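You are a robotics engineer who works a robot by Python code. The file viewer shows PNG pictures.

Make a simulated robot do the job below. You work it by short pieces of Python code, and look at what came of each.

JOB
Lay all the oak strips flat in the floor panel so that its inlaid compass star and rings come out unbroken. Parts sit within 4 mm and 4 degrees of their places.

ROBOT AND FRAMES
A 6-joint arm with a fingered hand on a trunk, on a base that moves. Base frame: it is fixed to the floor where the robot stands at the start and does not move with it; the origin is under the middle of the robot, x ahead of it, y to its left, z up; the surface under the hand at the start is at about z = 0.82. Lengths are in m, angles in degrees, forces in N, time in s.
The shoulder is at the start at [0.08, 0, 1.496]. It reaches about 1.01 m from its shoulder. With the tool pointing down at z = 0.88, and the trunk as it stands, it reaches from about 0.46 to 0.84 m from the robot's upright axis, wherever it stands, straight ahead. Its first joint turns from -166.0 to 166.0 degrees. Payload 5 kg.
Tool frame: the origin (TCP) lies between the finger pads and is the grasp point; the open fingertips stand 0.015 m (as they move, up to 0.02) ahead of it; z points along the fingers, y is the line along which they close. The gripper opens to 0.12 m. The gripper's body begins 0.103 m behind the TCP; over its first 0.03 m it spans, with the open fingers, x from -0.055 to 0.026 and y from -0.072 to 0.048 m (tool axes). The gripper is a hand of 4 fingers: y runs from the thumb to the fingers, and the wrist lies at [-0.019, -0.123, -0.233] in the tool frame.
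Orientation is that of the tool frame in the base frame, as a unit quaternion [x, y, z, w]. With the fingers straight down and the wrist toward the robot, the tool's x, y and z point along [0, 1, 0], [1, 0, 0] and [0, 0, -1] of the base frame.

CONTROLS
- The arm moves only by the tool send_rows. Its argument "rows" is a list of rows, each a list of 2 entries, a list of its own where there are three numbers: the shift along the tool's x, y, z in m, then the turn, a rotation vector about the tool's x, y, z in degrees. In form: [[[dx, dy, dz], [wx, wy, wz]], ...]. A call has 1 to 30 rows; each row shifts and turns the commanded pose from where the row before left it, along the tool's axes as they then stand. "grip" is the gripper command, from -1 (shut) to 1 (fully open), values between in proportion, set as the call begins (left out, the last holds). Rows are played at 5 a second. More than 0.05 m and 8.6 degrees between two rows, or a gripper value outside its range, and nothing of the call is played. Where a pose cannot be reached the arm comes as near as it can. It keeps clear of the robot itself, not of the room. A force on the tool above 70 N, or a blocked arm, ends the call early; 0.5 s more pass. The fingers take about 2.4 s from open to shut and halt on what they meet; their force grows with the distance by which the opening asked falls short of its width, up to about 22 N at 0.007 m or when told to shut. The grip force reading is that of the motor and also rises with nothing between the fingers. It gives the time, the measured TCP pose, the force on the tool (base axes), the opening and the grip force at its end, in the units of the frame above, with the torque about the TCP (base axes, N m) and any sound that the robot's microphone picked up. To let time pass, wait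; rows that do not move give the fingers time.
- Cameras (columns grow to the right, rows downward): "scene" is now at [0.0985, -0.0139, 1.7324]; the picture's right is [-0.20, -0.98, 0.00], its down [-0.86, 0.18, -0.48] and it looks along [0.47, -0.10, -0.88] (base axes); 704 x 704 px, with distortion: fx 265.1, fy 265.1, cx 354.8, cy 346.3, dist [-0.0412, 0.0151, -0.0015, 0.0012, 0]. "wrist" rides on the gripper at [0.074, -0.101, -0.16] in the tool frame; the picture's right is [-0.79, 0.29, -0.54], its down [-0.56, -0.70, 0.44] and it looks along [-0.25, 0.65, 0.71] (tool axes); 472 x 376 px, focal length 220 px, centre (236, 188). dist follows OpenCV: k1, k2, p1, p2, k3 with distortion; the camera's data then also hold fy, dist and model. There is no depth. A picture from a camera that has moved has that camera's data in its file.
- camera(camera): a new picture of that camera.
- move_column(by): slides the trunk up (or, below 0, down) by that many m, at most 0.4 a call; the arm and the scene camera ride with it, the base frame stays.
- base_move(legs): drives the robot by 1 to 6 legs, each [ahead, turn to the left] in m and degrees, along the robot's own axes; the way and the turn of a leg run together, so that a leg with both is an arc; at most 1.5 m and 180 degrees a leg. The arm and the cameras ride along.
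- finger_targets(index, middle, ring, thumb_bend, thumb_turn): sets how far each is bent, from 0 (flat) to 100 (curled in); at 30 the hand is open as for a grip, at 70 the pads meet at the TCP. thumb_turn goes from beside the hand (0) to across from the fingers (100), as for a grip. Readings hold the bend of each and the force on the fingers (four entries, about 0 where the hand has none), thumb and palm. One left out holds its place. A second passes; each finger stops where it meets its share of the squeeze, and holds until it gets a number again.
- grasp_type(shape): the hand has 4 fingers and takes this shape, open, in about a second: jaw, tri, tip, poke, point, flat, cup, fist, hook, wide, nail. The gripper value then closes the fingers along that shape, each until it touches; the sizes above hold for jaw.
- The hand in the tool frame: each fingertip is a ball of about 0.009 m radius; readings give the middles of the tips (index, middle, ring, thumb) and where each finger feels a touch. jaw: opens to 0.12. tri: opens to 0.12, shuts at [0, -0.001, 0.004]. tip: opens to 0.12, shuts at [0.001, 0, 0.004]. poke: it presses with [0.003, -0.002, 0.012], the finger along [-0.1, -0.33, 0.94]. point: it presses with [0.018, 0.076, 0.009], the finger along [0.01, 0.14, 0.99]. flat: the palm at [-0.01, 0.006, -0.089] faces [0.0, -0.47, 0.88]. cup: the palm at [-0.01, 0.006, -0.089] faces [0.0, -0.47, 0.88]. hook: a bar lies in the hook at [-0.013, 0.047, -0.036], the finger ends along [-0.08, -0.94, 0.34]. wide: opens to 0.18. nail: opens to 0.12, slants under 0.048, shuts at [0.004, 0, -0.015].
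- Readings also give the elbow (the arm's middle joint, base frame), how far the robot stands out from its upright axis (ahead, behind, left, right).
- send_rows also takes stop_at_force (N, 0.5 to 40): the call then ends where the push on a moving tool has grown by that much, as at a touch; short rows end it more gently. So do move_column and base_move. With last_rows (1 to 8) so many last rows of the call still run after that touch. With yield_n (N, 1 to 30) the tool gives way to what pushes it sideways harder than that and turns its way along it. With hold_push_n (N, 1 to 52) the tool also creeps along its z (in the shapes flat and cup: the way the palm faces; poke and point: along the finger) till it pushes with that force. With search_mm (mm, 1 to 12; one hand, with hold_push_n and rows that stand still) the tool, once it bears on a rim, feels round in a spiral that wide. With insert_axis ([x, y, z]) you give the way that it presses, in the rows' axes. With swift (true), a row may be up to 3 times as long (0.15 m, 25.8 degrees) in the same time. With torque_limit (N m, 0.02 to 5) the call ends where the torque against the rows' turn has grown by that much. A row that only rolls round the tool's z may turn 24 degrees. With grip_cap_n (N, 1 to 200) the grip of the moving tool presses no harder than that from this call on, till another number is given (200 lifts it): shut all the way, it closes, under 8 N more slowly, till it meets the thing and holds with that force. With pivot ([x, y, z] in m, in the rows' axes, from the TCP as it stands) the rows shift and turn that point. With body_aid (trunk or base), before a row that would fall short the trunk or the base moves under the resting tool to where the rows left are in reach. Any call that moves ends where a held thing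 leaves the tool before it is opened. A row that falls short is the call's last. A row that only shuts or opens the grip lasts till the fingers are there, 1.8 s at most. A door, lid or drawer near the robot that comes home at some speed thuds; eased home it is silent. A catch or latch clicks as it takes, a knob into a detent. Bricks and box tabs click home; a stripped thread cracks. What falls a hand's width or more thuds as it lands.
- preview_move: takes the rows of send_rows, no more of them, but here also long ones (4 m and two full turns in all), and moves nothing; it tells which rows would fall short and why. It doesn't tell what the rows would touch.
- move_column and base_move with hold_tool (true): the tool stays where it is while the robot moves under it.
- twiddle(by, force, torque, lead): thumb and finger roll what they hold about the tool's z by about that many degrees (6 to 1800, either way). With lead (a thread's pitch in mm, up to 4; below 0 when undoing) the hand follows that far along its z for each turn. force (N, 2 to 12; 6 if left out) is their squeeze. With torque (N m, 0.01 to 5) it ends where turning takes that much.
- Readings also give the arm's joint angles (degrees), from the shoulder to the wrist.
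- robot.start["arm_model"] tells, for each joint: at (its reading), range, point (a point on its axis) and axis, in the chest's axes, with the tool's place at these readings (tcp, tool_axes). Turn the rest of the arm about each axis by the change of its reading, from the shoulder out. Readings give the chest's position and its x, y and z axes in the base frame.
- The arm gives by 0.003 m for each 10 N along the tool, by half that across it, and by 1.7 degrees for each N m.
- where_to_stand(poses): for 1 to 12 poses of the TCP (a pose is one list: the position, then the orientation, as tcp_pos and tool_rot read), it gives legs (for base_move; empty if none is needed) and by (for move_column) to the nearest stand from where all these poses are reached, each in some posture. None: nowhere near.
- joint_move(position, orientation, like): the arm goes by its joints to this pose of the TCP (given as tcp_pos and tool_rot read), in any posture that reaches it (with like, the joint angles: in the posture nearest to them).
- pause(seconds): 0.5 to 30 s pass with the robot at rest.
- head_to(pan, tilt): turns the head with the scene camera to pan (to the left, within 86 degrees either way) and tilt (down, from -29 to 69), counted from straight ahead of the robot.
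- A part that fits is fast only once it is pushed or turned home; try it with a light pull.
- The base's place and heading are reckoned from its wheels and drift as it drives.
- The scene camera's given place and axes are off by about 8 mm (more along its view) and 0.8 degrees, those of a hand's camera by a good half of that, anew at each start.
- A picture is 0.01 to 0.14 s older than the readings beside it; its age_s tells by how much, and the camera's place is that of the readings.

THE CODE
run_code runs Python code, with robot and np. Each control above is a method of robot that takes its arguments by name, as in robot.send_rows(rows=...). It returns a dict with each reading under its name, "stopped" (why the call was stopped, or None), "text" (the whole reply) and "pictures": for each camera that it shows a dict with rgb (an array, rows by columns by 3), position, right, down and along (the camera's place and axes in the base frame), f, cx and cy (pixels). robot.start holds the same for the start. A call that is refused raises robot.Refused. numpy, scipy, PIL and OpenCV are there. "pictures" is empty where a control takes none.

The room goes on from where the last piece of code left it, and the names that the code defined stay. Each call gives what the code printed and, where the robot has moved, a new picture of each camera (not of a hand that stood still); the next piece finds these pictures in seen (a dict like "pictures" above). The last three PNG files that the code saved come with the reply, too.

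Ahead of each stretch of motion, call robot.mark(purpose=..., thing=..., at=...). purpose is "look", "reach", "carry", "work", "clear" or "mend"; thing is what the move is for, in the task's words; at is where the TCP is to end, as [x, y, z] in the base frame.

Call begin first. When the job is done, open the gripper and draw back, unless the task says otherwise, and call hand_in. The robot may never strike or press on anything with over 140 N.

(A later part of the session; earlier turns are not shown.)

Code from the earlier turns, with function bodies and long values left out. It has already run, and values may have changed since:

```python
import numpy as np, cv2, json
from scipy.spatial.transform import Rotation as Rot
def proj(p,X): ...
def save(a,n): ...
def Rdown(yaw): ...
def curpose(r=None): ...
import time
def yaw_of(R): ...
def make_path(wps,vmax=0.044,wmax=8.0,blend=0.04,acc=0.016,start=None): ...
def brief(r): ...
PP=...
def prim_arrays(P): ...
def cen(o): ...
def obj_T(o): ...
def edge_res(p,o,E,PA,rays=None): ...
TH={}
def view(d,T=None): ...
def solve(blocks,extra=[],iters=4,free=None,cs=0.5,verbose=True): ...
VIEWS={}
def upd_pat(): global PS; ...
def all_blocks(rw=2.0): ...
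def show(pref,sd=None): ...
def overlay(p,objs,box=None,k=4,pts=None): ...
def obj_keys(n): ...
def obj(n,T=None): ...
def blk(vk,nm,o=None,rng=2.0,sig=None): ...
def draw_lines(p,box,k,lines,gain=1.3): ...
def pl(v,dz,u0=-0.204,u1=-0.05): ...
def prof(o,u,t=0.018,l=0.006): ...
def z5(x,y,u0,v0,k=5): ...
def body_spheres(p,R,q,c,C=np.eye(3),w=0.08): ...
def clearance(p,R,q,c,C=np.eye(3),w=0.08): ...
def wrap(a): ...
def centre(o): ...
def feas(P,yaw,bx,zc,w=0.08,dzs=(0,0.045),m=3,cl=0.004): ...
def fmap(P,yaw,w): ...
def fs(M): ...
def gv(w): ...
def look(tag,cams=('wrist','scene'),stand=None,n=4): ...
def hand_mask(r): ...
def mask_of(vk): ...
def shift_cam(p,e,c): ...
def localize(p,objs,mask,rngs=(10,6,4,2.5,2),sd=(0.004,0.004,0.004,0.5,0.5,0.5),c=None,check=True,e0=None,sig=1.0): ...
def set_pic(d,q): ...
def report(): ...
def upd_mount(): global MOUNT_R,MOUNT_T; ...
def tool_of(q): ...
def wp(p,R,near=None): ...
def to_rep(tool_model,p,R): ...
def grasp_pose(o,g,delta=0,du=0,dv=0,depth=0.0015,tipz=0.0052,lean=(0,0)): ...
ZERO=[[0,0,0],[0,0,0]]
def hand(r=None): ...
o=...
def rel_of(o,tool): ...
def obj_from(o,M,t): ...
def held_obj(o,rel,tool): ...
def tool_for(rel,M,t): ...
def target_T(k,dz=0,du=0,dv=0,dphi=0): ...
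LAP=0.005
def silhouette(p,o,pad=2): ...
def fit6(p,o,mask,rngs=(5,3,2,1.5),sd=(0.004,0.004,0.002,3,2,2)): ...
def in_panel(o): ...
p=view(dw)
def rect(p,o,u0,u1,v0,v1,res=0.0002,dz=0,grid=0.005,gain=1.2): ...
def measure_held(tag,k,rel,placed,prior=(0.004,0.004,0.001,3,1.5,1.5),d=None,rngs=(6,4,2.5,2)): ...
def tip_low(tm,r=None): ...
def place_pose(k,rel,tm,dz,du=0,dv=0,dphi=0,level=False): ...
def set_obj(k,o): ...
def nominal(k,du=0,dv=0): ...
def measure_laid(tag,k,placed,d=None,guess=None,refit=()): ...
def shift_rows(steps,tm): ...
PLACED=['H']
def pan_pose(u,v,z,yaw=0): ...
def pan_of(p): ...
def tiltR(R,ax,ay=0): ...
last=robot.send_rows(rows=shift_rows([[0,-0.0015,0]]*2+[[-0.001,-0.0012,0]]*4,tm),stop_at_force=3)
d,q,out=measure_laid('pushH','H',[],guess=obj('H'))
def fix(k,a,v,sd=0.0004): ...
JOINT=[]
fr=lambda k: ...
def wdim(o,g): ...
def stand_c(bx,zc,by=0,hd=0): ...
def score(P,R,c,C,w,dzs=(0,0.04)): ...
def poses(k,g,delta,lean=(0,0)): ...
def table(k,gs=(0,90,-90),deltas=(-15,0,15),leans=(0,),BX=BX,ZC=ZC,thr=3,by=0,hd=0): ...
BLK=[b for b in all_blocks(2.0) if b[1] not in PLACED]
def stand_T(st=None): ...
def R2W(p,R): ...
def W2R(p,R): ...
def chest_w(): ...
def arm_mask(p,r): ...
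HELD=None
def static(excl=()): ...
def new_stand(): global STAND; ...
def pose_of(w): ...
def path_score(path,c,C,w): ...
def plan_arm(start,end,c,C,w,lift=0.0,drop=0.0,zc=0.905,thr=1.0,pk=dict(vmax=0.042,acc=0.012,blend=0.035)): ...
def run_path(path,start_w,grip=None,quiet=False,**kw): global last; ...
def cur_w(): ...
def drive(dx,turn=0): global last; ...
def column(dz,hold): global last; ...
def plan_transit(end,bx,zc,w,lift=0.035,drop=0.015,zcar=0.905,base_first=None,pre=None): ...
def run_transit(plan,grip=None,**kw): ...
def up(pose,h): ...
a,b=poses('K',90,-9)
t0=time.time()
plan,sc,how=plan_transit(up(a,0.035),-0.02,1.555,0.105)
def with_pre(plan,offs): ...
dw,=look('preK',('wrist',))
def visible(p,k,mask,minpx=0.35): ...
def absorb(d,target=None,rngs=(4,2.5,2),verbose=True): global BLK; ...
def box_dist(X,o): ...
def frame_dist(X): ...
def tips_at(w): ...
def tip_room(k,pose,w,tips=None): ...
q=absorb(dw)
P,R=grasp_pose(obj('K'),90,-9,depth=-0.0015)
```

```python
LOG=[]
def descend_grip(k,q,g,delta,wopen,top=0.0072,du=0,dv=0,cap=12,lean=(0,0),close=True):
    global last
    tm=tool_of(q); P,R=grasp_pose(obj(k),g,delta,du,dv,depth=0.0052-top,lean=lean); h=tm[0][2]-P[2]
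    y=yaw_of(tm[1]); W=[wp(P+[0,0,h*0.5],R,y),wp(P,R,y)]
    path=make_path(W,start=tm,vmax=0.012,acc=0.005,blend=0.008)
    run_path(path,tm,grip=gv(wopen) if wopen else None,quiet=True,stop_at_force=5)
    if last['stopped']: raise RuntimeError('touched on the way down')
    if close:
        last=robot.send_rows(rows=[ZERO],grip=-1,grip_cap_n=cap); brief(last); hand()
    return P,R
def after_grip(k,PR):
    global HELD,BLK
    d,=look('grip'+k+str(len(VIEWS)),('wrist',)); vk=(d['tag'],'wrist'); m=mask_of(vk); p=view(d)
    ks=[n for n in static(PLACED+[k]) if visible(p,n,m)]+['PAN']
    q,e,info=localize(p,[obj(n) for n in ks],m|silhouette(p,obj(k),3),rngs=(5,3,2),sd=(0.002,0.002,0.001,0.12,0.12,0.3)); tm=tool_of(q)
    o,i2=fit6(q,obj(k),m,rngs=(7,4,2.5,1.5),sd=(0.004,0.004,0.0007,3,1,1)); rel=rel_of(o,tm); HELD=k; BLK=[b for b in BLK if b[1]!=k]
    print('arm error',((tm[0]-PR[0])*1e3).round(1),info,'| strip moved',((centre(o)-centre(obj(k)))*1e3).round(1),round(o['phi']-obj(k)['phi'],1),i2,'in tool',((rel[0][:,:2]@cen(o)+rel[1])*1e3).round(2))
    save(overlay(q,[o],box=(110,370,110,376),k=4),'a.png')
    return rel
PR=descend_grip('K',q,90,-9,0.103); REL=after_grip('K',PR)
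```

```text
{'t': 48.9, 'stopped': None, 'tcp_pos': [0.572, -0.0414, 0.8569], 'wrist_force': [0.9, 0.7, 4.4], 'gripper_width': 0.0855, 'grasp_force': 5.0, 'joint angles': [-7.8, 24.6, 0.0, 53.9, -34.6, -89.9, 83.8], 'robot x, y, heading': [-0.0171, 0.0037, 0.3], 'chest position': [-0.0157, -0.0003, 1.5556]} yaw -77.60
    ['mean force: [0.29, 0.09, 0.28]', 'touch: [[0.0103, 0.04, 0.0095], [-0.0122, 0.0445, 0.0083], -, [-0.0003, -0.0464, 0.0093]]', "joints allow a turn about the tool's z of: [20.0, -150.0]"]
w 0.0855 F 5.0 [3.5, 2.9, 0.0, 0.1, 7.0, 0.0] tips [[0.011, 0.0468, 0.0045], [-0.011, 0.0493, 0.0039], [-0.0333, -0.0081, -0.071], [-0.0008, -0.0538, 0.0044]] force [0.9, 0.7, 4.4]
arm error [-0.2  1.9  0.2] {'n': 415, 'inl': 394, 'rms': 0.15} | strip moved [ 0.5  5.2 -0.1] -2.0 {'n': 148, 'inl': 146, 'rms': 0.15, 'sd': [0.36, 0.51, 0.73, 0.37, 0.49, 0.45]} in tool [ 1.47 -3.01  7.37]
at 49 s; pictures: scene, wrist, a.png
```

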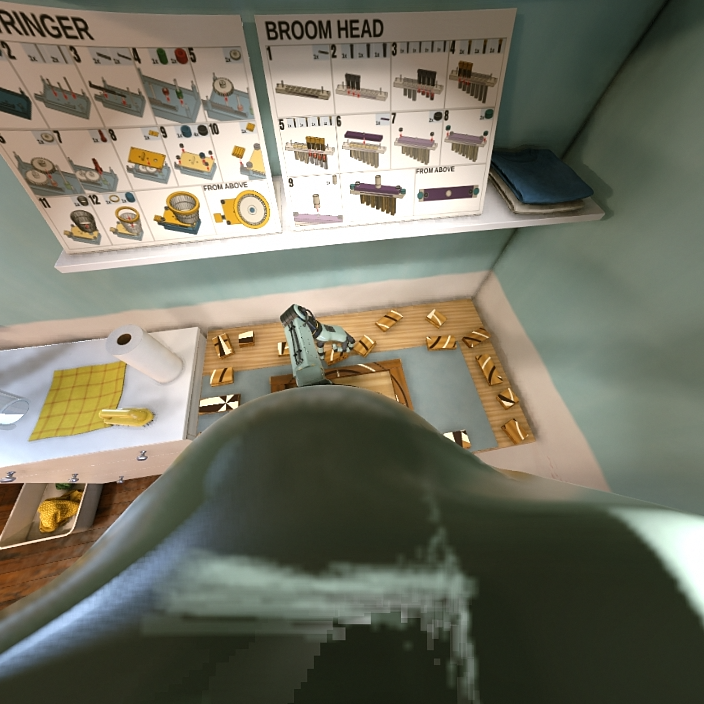

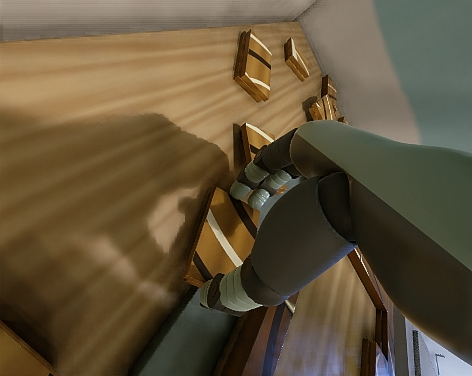

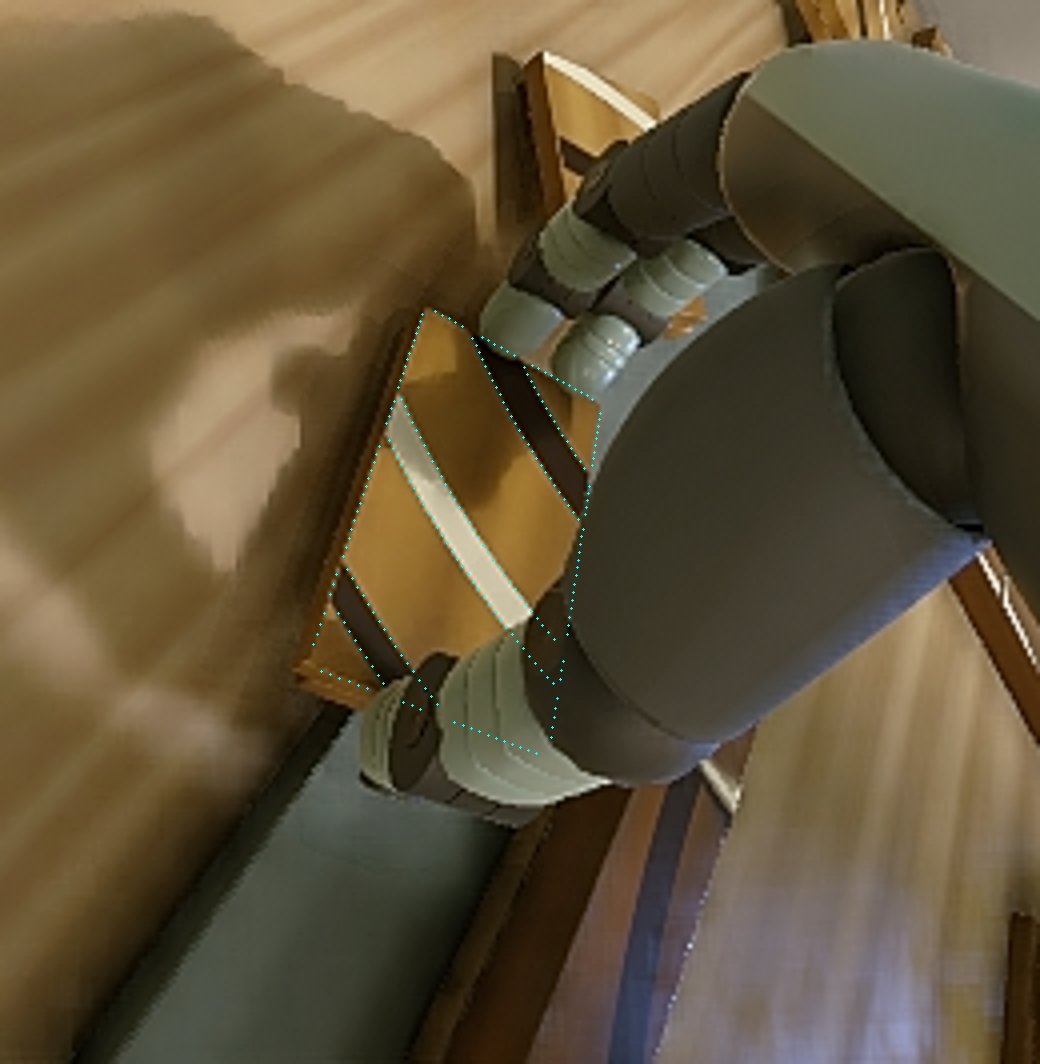

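```python
def touches(r=None):
    r=r or last
    for l in r['text'].split('\n'):
        if l.startswith('touch:'): return l
    return 'no touch'
robot.mark(purpose='carry',thing='oak strip for the right end of the near row',at=[float(x) for x in poses('K',90,-9)[1][0]])
st=cur_w(); run_path(make_path([wp(st[0]+[0,0,0.012],st[1])],start=st,acc=0.003),st); hand()
d,=look('liftK',('wrist',)); p=view(d); o,i2=fit6(p,held_obj(obj('K'),REL,tool_of(p)),hand_mask(last),rngs=(6,4,2.5,1.5),sd=(0.003,0.003,0.003,3,3,3)); rel=rel_of(o,tool_of(p))
print(i2,((rel[0][:,:2]@cen(o)+rel[1])*1e3).round(2),np.degrees(Rot.from_matrix(rel[0]@REL[0].T).as_rotvec()).round(2))
```

```text
{'t': 50.2, 'stopped': 'stopped in row 4: the held thing left the tool; the commanded pose is now the measured one', 'tcp_pos': [0.5738, -0.043, 0.8637], 'wrist_force': [0.2, 0.9, -0.1], 'gripper_width': 0.0544, 'grasp_force': 10.3, 'joint angles': [-7.7, 24.1, 0.0, 56.0, -34.6, -91.2, 82.8], 'robot x, y, heading': [-0.0171, 0.0037, 0.3], 'chest position': [-0.0155, -0.0005, 1.5555]} yaw -77.61
    ["joints allow a turn about the tool's z of: [20.0, -150.0]", 'stopped in row 4: the held thing left the tool; the commanded pose is now the measured one']
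Traceback (most recent call last):
  File "code45", line 8, in <module>
    st=cur_w(); run_path(make_path([wp(st[0]+[0,0,0.012],st[1])],start=st,acc=0.003),st); hand()
                ~~~~~~~~^^^^^^^^^^^^^^^^^^^^^^^^^^^^^^^^^^^^^^^^^^^^^^^^^^^^^^^^^^^^^^^^
  File "code40", line 62, in run_path
    if last['stopped'] and 'stop_at_force' not in kw: raise RuntimeError(last['stopped'])
                                                      ^^^^^^^^^^^^^^^^^^^^^^^^^^^^^^^^^^^
RuntimeError: stopped in row 4: the held thing left the tool; the commanded pose is now the measured one
at 50 s; pictures: scene, wrist
```

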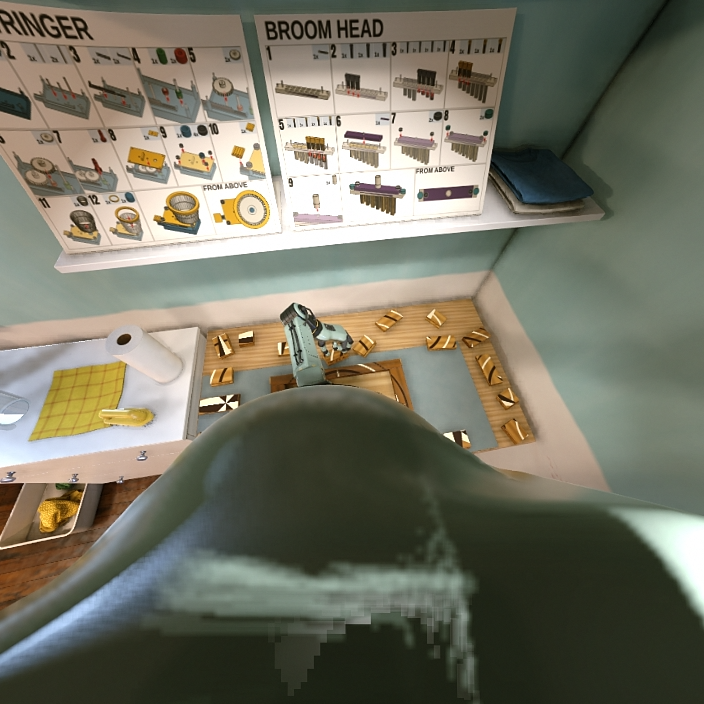

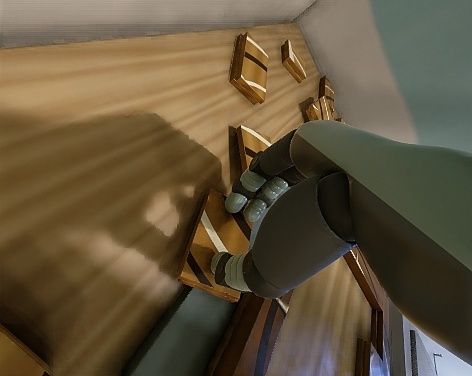

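```python
HELD=None
robot.mark(purpose='mend',thing='oak strip that slipped from the fingers',at=[float(x) for x in PR[0]-[0,0,0.005]])
st=cur_w(); last=robot.send_rows(rows=[ZERO],grip=gv(0.103)); hand()
d,=look('preK2',('wrist',)); vk=('preK2','wrist'); m=mask_of(vk); p=view(d)
q,e,info=localize(p,[obj(n) for n in 'LM']+[obj('PAN')],m,rngs=(5,3,2),sd=(0.002,0.002,0.001,0.12,0.12,0.3)); print(e.round(4),info)
o,i2=fit6(q,obj('K'),m,rngs=(10,6,4,2.5,1.5),sd=(0.006,0.006,0.001,4,2,2)); print(i2,centre(o).round(4),centre(obj('K')).round(4),o['phi'],o['tilt'])
set_obj('K',o); P,R=grasp_pose(obj('K'),90,-7,depth=0.0052-0.002); print(P-tool_of(q)[0],tip_room('K',(P,R),0.103))
save(overlay(q,[o,obj('L'),obj('M'),obj('PAN')],k=3),'a.png')
```

```text
w 0.1038 F 0.1 [0.0, 0.1, 0.1, 0.1, 0.0, 0.0] tips [[0.0113, 0.0603, 0.0048], [-0.0108, 0.0601, 0.0045], [-0.0329, -0.0087, -0.0662], [-0.0002, -0.0614, 0.0041]] force [0.0, -0.8, 0.2]
[-0.0019  0.0023  0.0007 -0.0643  0.01    0.128 ] {'n': 457, 'inl': 437, 'rms': 0.16}
{'n': 193, 'inl': 188, 'rms': 0.16, 'sd': [0.47, 0.66, 1.02, 0.32, 0.5, 0.5]} [ 0.5705 -0.0367  0.8486] [ 0.5698 -0.0412  0.849 ] 199.48191293686418 (np.float64(14.752220594199702), np.float64(-4.98477455918783))
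[-0.00053223  0.00355398 -0.01313748] {'K': [6.9, 4.2, 7.1], 'L': [11.5, 5.7, 127.0]}
at 52 s; pictures: scene, wrist, a.png
```

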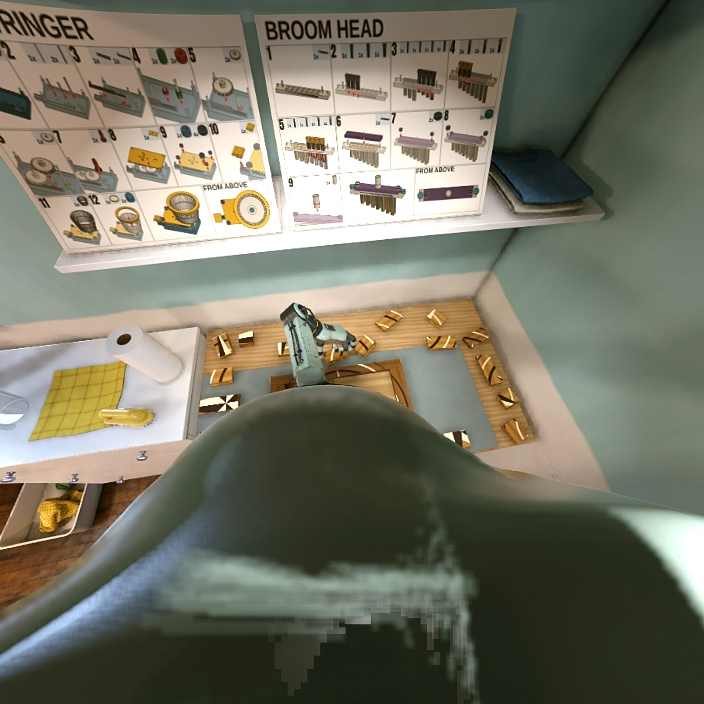

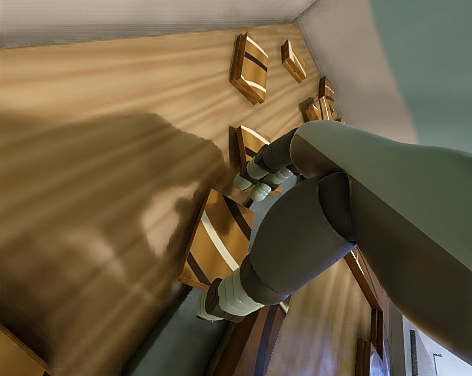

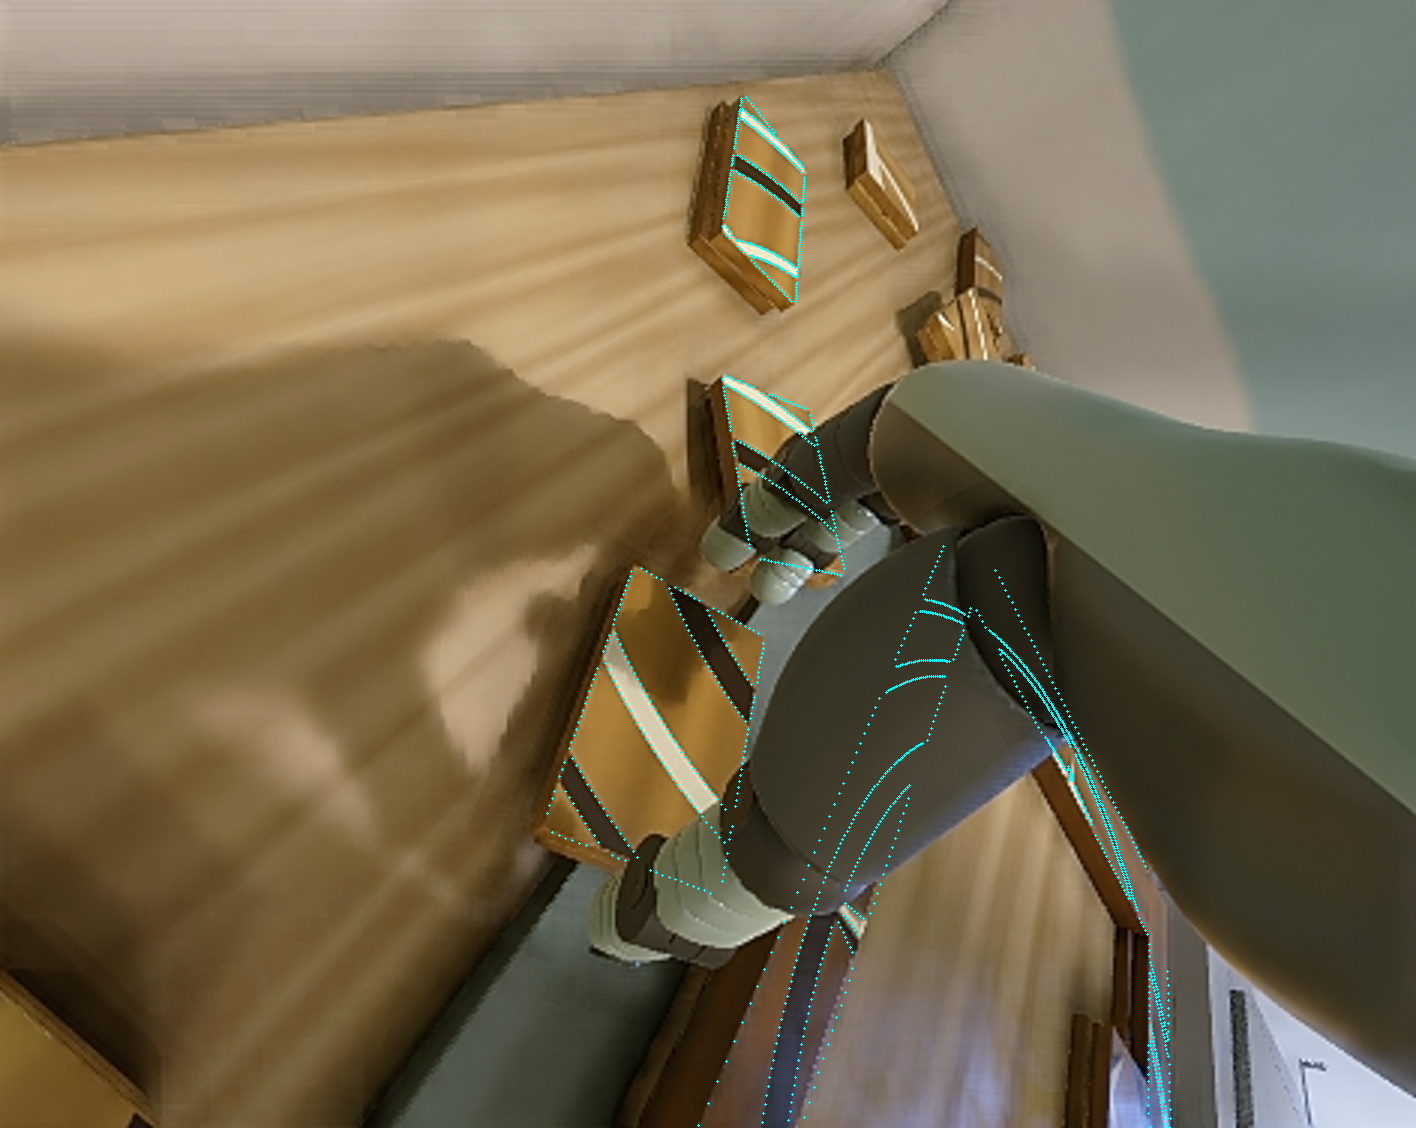

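```python
PR=descend_grip('K',q,90,-7,None,top=0.002,cap=12); REL=after_grip('K',PR)
```

```text
{'t': 54.3, 'stopped': None, 'tcp_pos': [0.5721, -0.0389, 0.8511], 'wrist_force': [-0.6, -0.6, 0.8], 'gripper_width': 0.0912, 'grasp_force': 3.0, 'joint angles': [-8.0, 25.1, 0.0, 51.9, -34.5, -89.2, 85.2], 'robot x, y, heading': [-0.0171, 0.0037, 0.3], 'chest position': [-0.0154, -0.0006, 1.5555]} yaw -78.17
    ['mean force: [0.24, -0.27, 0.16]', 'touch: [[0.0101, 0.0418, 0.0049], -, -, [0.0011, -0.0488, 0.003]]', "joints allow a turn about the tool's z of: [20.0, -150.0]"]
w 0.0912 F 3.0 [0.7, 0.0, 0.1, 0.0, 0.4, 0.0] tips [[0.011, 0.0493, 0.0053], [-0.0114, 0.0532, 0.0053], [-0.0329, -0.0087, -0.0662], [0.0, -0.0574, 0.0035]] force [-0.6, -0.6, 0.8]
arm error [-0.3 -0.6 -0.4] {'n': 401, 'inl': 382, 'rms': 0.15} | strip moved [0.3 3.3 0.1] -1.3 {'n': 133, 'inl': 133, 'rms': 0.14, 'sd': [0.33, 0.45, 0.64, 0.37, 0.52, 0.44]} in tool [ 1.31 -3.69  1.31]
at 54 s; pictures: scene, wrist, a.png
```

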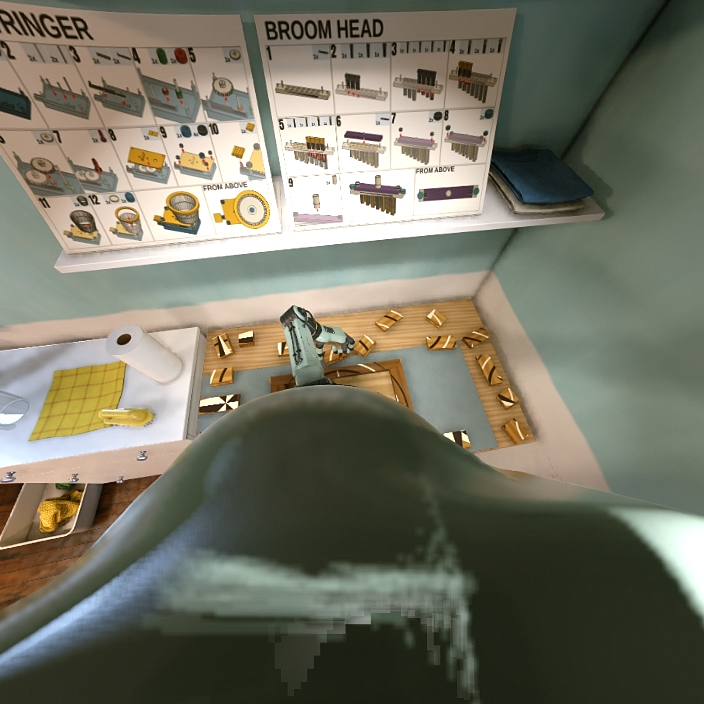

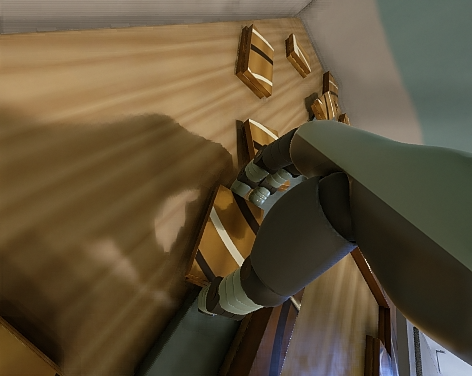

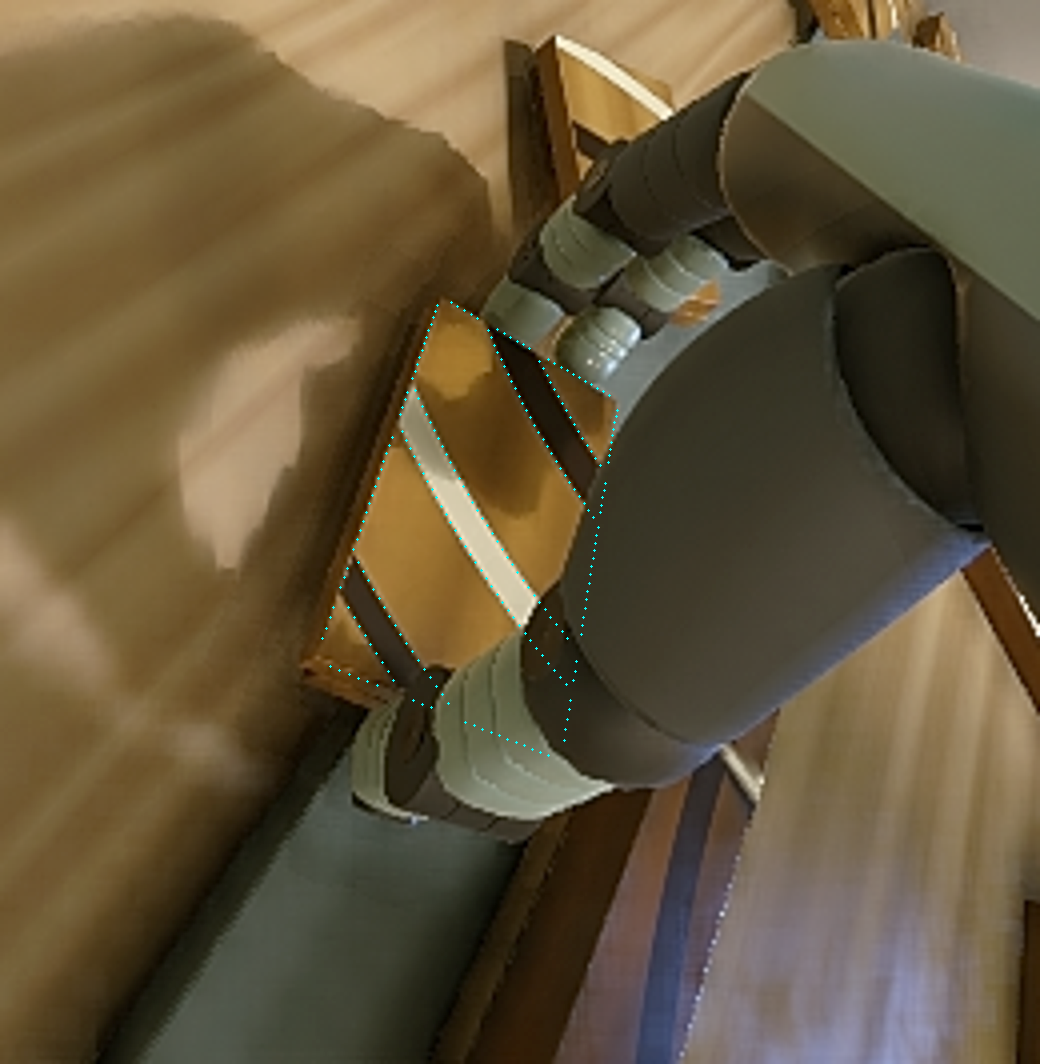

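```python
last=robot.pause(seconds=0.5); hand(); print(touches())
def refit_rel(k,rel,sd=(0.003,0.003,0.0008,3,1.5,1.5)):
    d,=look('rel'+k+str(len(VIEWS)),('wrist',)); p=view(d); o,i2=fit6(p,held_obj(obj(k),rel,tool_of(p)),hand_mask(last),rngs=(6,4,2.5,1.5),sd=sd); r2=rel_of(o,tool_of(p))
    print('in tool',((r2[0][:,:2]@cen(o)+r2[1])*1e3).round(2),'turned',np.degrees(Rot.from_matrix(r2[0]@rel[0].T).as_rotvec()).round(2),i2); return r2
REL=refit_rel('K',REL)
end=tool_for(REL,*target_T('K',0.028,-0.001,0.0007)); print(end[0],yaw_of(end[1]),end[1][:,2])
plan,sc,how=plan_transit(end,-0.206,None,0.095,lift=0.045); print(sc,how)
```

```text
w 0.0889 F 12.0 [4.6, 4.3, 0.1, 0.0, 9.2, 0.1] tips [[0.011, 0.0493, 0.0053], [-0.0109, 0.0515, 0.004], [-0.0341, -0.008, -0.0695], [-0.0005, -0.0546, 0.0042]] force [0.5, 0.4, 0.5]
touch: [[0.0102, 0.0426, 0.0046], [-0.0118, 0.0437, 0.0042], -, [0.0009, -0.0473, 0.0041]]
in tool [ 2.11 -3.04  1.12] turned [ 0.01 -0.26  0.26] {'n': 133, 'inl': 131, 'rms': 0.17, 'sd': [0.35, 0.5, 0.7, 0.38, 0.56, 0.47]}
[ 0.20964763 -0.17974739  0.88986763] 83.34266709144325 [-0.0017192  -0.00292107 -0.99999426]
2.888296281997782 (1, 0, ('col', 'base'), (0, 0, 0.5), (0, 0, 0.5), array([ 0.4  , -0.179,  0.905]), 83)
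at 55 s; pictures: scene, wrist
```

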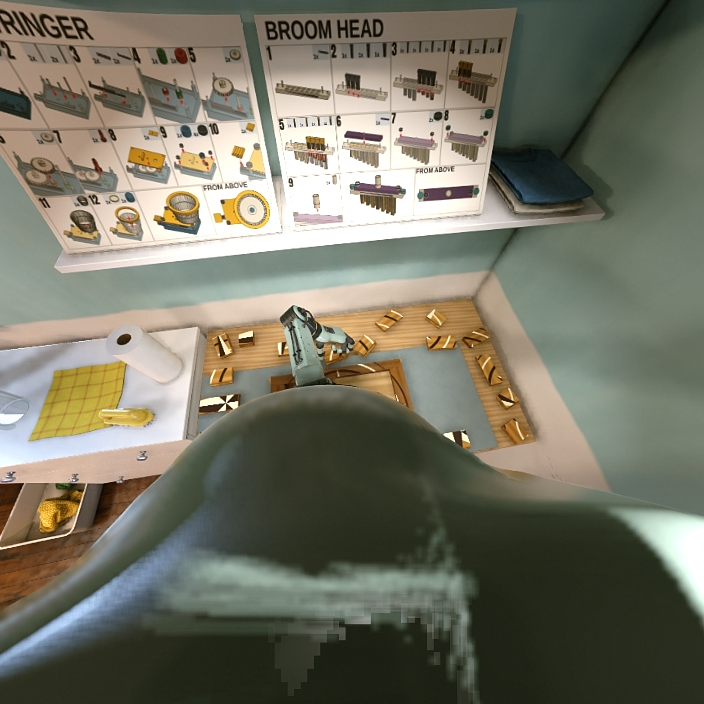

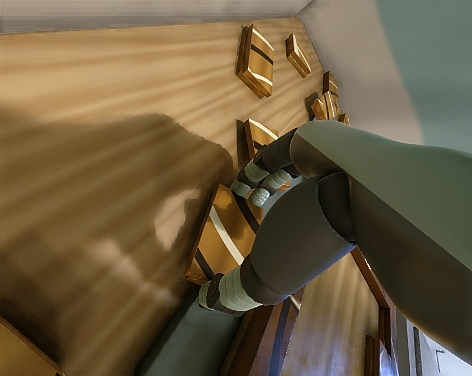

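```python
def held_pts(k):
    o=obj(k); us=np.linspace(o['u0'],o['u1'],7); P=[]
    for u in us:
        for v,dz in((o['v0'],-0.009),(o['v0']+LAP,-0.018),((o['v0']+o['v1'])/2,-0.018),(o['v1']+(LAP if o['row']>1 else 0),-0.018)): P.append([u,v,dz])
    return np.array(P)
def held_clear(path,start,k,rel):
    H=held_pts(k)@rel[0].T+rel[1]; out=[]; pr=start; objs=[obj(n) for n in static()]
    for p,R in path:
        m=9
        for f in(0.33,0.67,1):
            X=(H@pr[1].T+pr[0])*(1-f)+(H@R.T+p)*f
            m=min(m,frame_dist(X).min(),*[box_dist(X,o).min() for o in objs])
        out.append(m); pr=(p,R)
    return (np.array(out)*1e3).round(0)
plan,sc,how=plan_transit(end,-0.206,None,0.095,lift=0.062); print(sc,how,held_clear(plan[0][1],plan[0][2],'K',REL))
robot.mark(purpose='carry',thing='oak strip for the right end of the near row',at=[float(x) for x in end[0]])
if held_clear(plan[0][1],plan[0][2],'K',REL)[:].min()>8:
    run_transit(plan); hand(); print(touches())
    d,q,tm,REL2,oh=measure_held('overK','K',REL,PLACED)
    save(overlay(q,[oh,obj('PAN'),obj('H')],k=3),'a.png')
```

```text
2.888296281997782 (1, 0, ('col', 'base'), (0, 0, 0.5), (0, 0, 0.5), array([ 0.4  , -0.179,  0.905]), 83) [20. 20. 27. 43. 43. 40. 37. 35. 33. 31. 29. 28. 26. 25. 24. 24. 23. 24.
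 24. 24. 24. 26. 26. 26. 26.]
{'t': 62.3, 'stopped': None, 'tcp_pos': [0.2144, -0.1792, 0.9043], 'wrist_force': [0.6, -0.3, -1.8], 'gripper_width': 0.0873, 'grasp_force': 12.1, 'joint angles': [42.1, 10.6, 0.0, 82.2, 32.0, -112.5, -118.0], 'robot x, y, heading': [-0.2016, -0.0037, 0.2], 'chest position': [-0.1991, -0.0005, 1.5538]} yaw 83.35
    ['touch: [[0.0112, 0.0413, 0.0049], [-0.0122, 0.0431, 0.004], -, [0.0009, -0.048, 0.004]]']
st2 drift [-1.38 -0.31  0.01] {'n': 5049, 'inl': 4755, 'rms': 0.25} base [-2.0050e-01 -9.0000e-04  1.5538e+00] hd 0.23
{'t': 63.3, 'stopped': None, 'tcp_pos': [0.2103, -0.1796, 0.8917], 'wrist_force': [-0.9, 0.4, -0.7], 'gripper_width': 0.0873, 'grasp_force': 12.8, 'joint angles': [42.5, 10.4, 0.0, 80.2, 31.5, -110.9, -119.6], 'robot x, y, heading': [-0.2015, -0.0037, 0.2], 'chest position': [-0.1996, -0.0014, 1.5536]} yaw 83.35
    ['touch: [[0.0111, 0.0408, 0.0054], [-0.0122, 0.0431, 0.0046], -, [0.0015, -0.0483, 0.0043]]', "joints allow a turn about the tool's z of: [100.0, -10.0]"]
w 0.0873 F 12.8 [5.3, 4.1, 0.0, 0.0, 9.5, 0.0] tips [[0.012, 0.0481, 0.0049], [-0.0109, 0.0498, 0.0043], [-0.0328, -0.0053, -0.0785], [-0.0005, -0.0546, 0.0042]] force [-0.9, 0.4, -0.7]
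touch: [[0.0111, 0.0408, 0.0054], [-0.0122, 0.0431, 0.0046], -, [0.0015, -0.0483, 0.0043]]
overK cam [ 3.27  2.26 -0.61  0.03 -0.08  0.06] {'n': 1111, 'inl': 1024, 'rms': 0.22} | held {'n': 126, 'inl': 126, 'rms': 0.23, 'sd': [0.46, 0.69, 1.22, 0.4, 0.73, 0.81]} 
   in tool [ 2.36 -3.04  1.65] off place (du dv dz dphi tu tv) [-1.02  1.66 29.28 -0.25  1.05 -0.21]
at 63 s; pictures: scene, wrist, a.png
```

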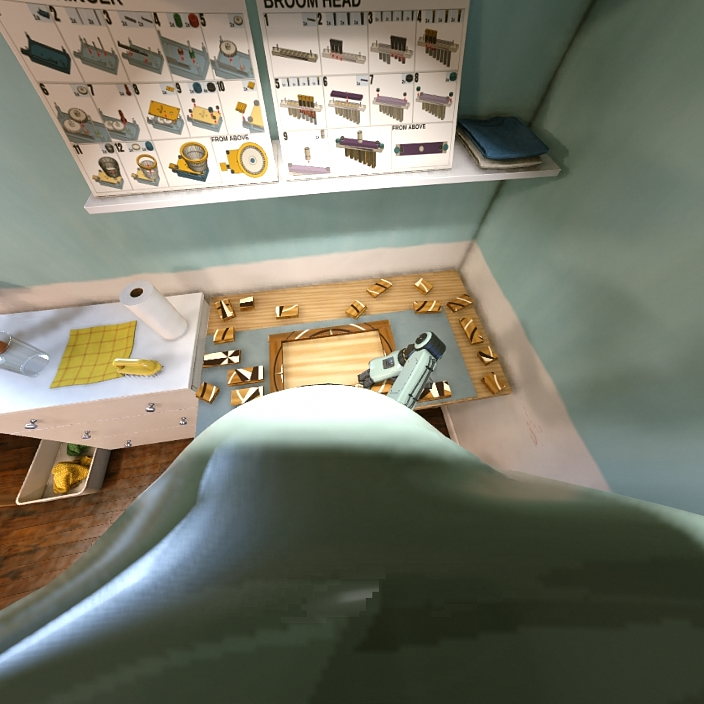

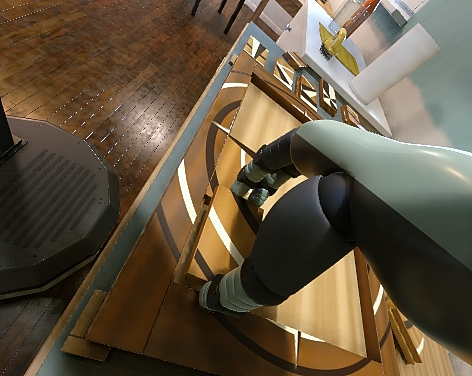

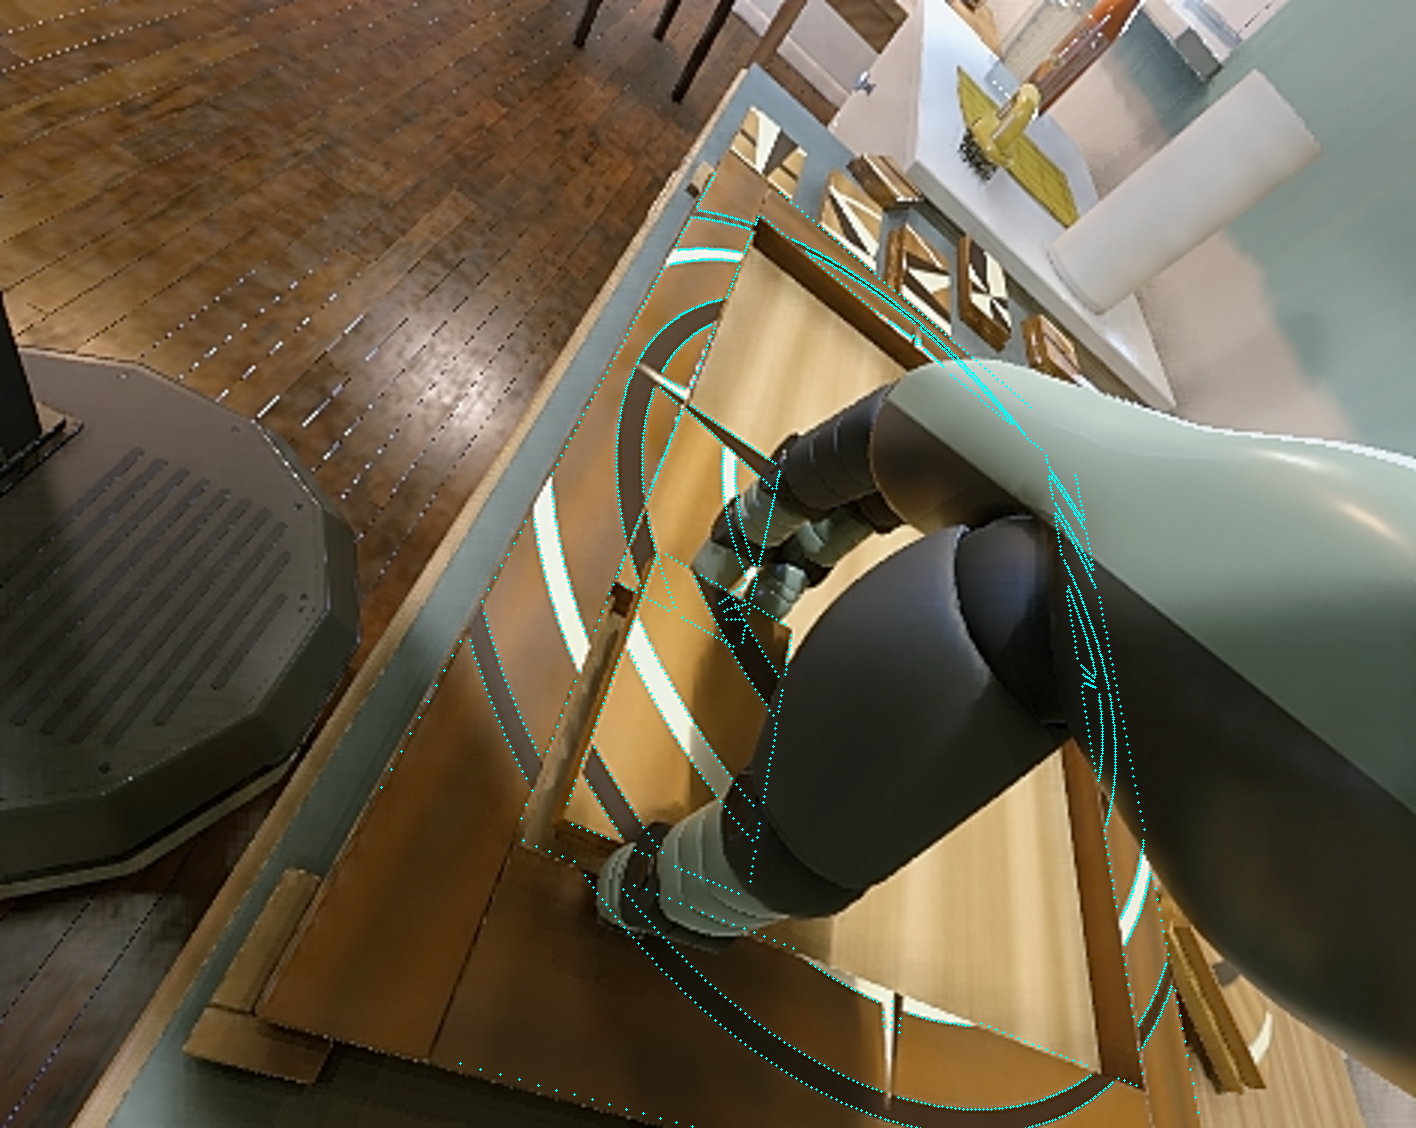

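```python
def lower_to(k,rel,tm,du,dv,dphi=0,clear=0.001,after=(),level=True,dz=None):
    P,R=tool_for(rel,*target_T(k,0,du,dv,dphi)) if level else place_pose(k,rel,tm,0,du,dv,dphi)
    tips=np.array(last['fingertips'])[[0,1,3]].copy(); tips[:,2]=0.0147
    low=((tips@R.T+P)[:,2]-TH[('PAN','z')]).min(); dz=clear-low if dz is None else dz; P=P+[0,0,dz]; h=tm[0][2]-P[2]; y=yaw_of(tm[1])
    Mp,_=obj_T(obj('PAN'))
    path=make_path([wp(P+[0,0,h*0.6],R,y),wp(P,R,y)],start=tm,vmax=0.005,acc=0.003,blend=0.002)
    for a in after: path.append((path[-1][0]+Mp@np.array(a,float),R))
    run_path(path,tm,stop_at_force=3); print('aim dz %.1f'%(dz*1e3),touches(),last['finger forces'])
lower_to('K',REL2,tm,-0.0009,0.0007,after=[(0.0005,0,0),(0.0005,0,0)])
d,q,tm,REL2,oh=measure_held('lowK','K',REL,PLACED)
save(overlay(q,[oh,obj('PAN'),obj('H')],box=(130,330,140,340),k=6),'a.png')
```

```text
{'t': 64.8, 'stopped': None, 'tcp_pos': [0.21, -0.1811, 0.8754], 'wrist_force': [-0.8, -0.1, -0.9], 'gripper_width': 0.0873, 'grasp_force': 12.1, 'joint angles': [42.2, 11.5, 0.0, 75.9, 30.5, -109.0, -120.3], 'robot x, y, heading': [-0.2015, -0.0037, 0.2], 'chest position': [-0.1995, -0.0013, 1.5535]} yaw 83.35
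    ['touch: [[0.0108, 0.0407, 0.0048], [-0.0114, 0.0433, 0.0039], -, [0.0018, -0.0477, 0.0043]]', "joints allow a turn about the tool's z of: [110.0, -20.0]"]
aim dz 14.3 touch: [[0.0108, 0.0407, 0.0048], [-0.0114, 0.0433, 0.0039], -, [0.0018, -0.0477, 0.0043]] [5.4, 4.3, 0.0, 0.1, 9.4, 0.0]
lowK cam [ 3.72  2.88 -0.45 -0.08  0.07  0.05] {'n': 1050, 'inl': 951, 'rms': 0.23} | held {'n': 131, 'inl': 131, 'rms': 0.23, 'sd': [0.45, 0.71, 1.25, 0.37, 0.64, 0.79]} 
   in tool [ 2.31 -3.02  1.68] off place (du dv dz dphi tu tv) [-0.91  1.19 13.14 -0.19 -0.34  0.08]
at 65 s; pictures: scene, wrist, a.png
```

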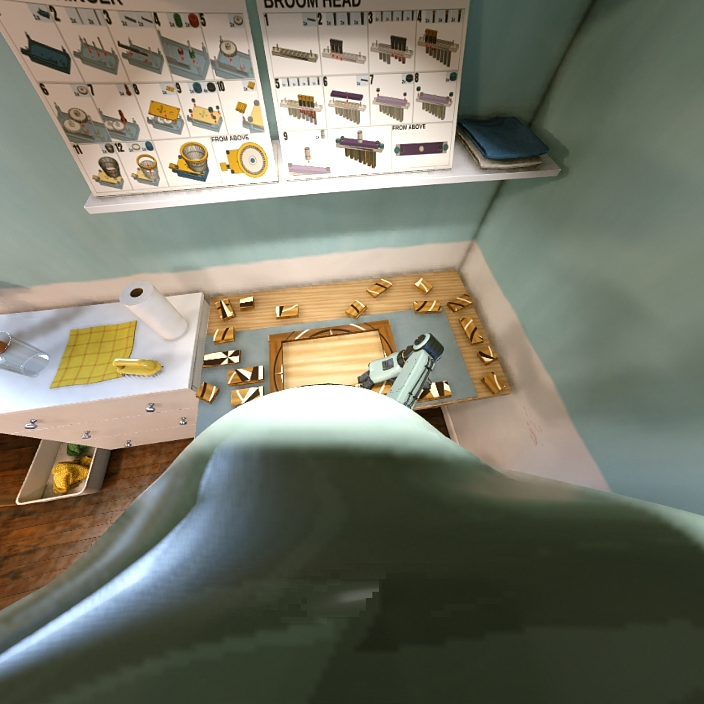

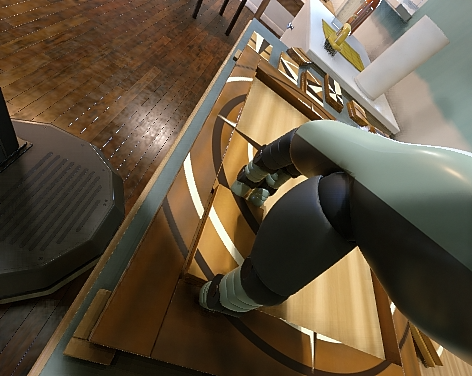

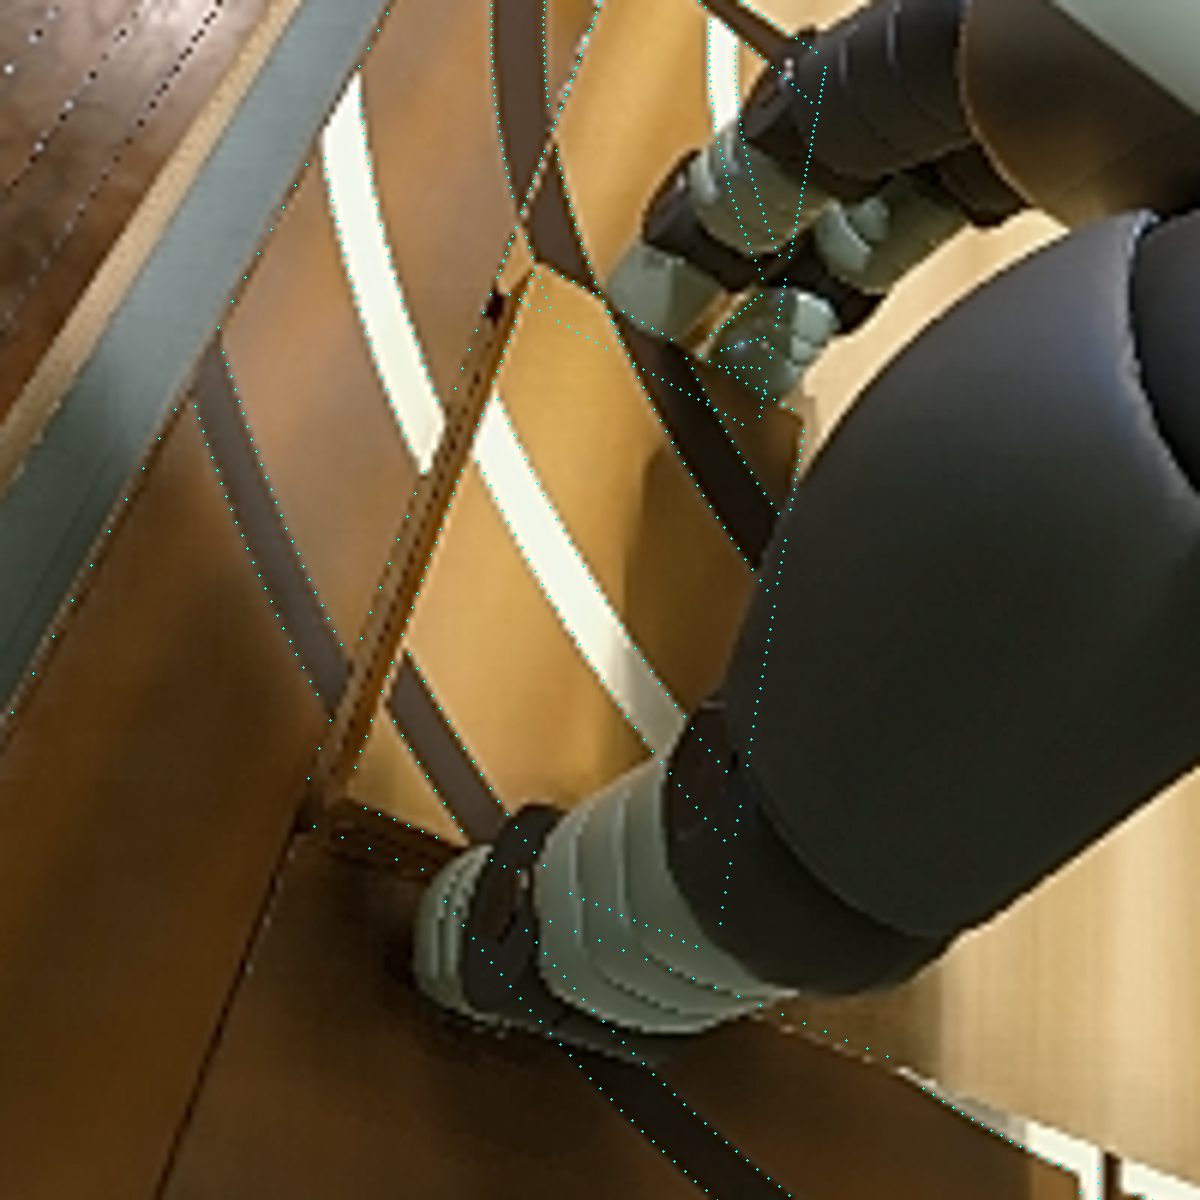

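```python
def release(k,extra=0.009):
    global last,HELD
    robot.mark(purpose='clear',thing='oak strip laid in the panel',at=[float(x) for x in curpose()[0]])
    last=robot.send_rows(rows=[ZERO],grip=gv(min(0.12,last['gripper_width']+0.003+extra))); HELD=None; hand(); print(touches())
    g=in_panel(oh)
    d,q,out=measure_laid('laid'+k+str(len(VIEWS)),k,PLACED,guess=nominal(k,g[0]*1e-3,g[1]*1e-3))
    set_obj(k,out[k]); PLACED.append(k)
    save(overlay(q,[obj(n) for n in PLACED+['PAN']],k=3),'a.png'); return q
q=release('K')
```

```text
w 0.1002 F 0.0 [0.0, 0.0, 0.0, 0.0, 0.0, 0.0] tips [[0.0122, 0.0593, 0.0047], [-0.0108, 0.0581, 0.0038], [-0.0337, -0.0088, -0.0662], [-0.0003, -0.0596, 0.0042]] force [-0.7, 0.1, -0.3]
no touch
laidK26 K flat [-2.79  3.82 -1.68] {'n': 147, 'inl': 97, 'rms': 0.83} | free [-1.27  0.74  3.97 -0.24 -9.86  1.15] [0.5, 0.76, 1.44, 0.4, 0.5, 0.86]
   cam [ 3.82  2.75 -0.52 -0.08  0.06  0.08] {'n': 1076, 'inl': 985, 'rms': 0.24}
at 66 s; pictures: scene, wrist, a.png
```

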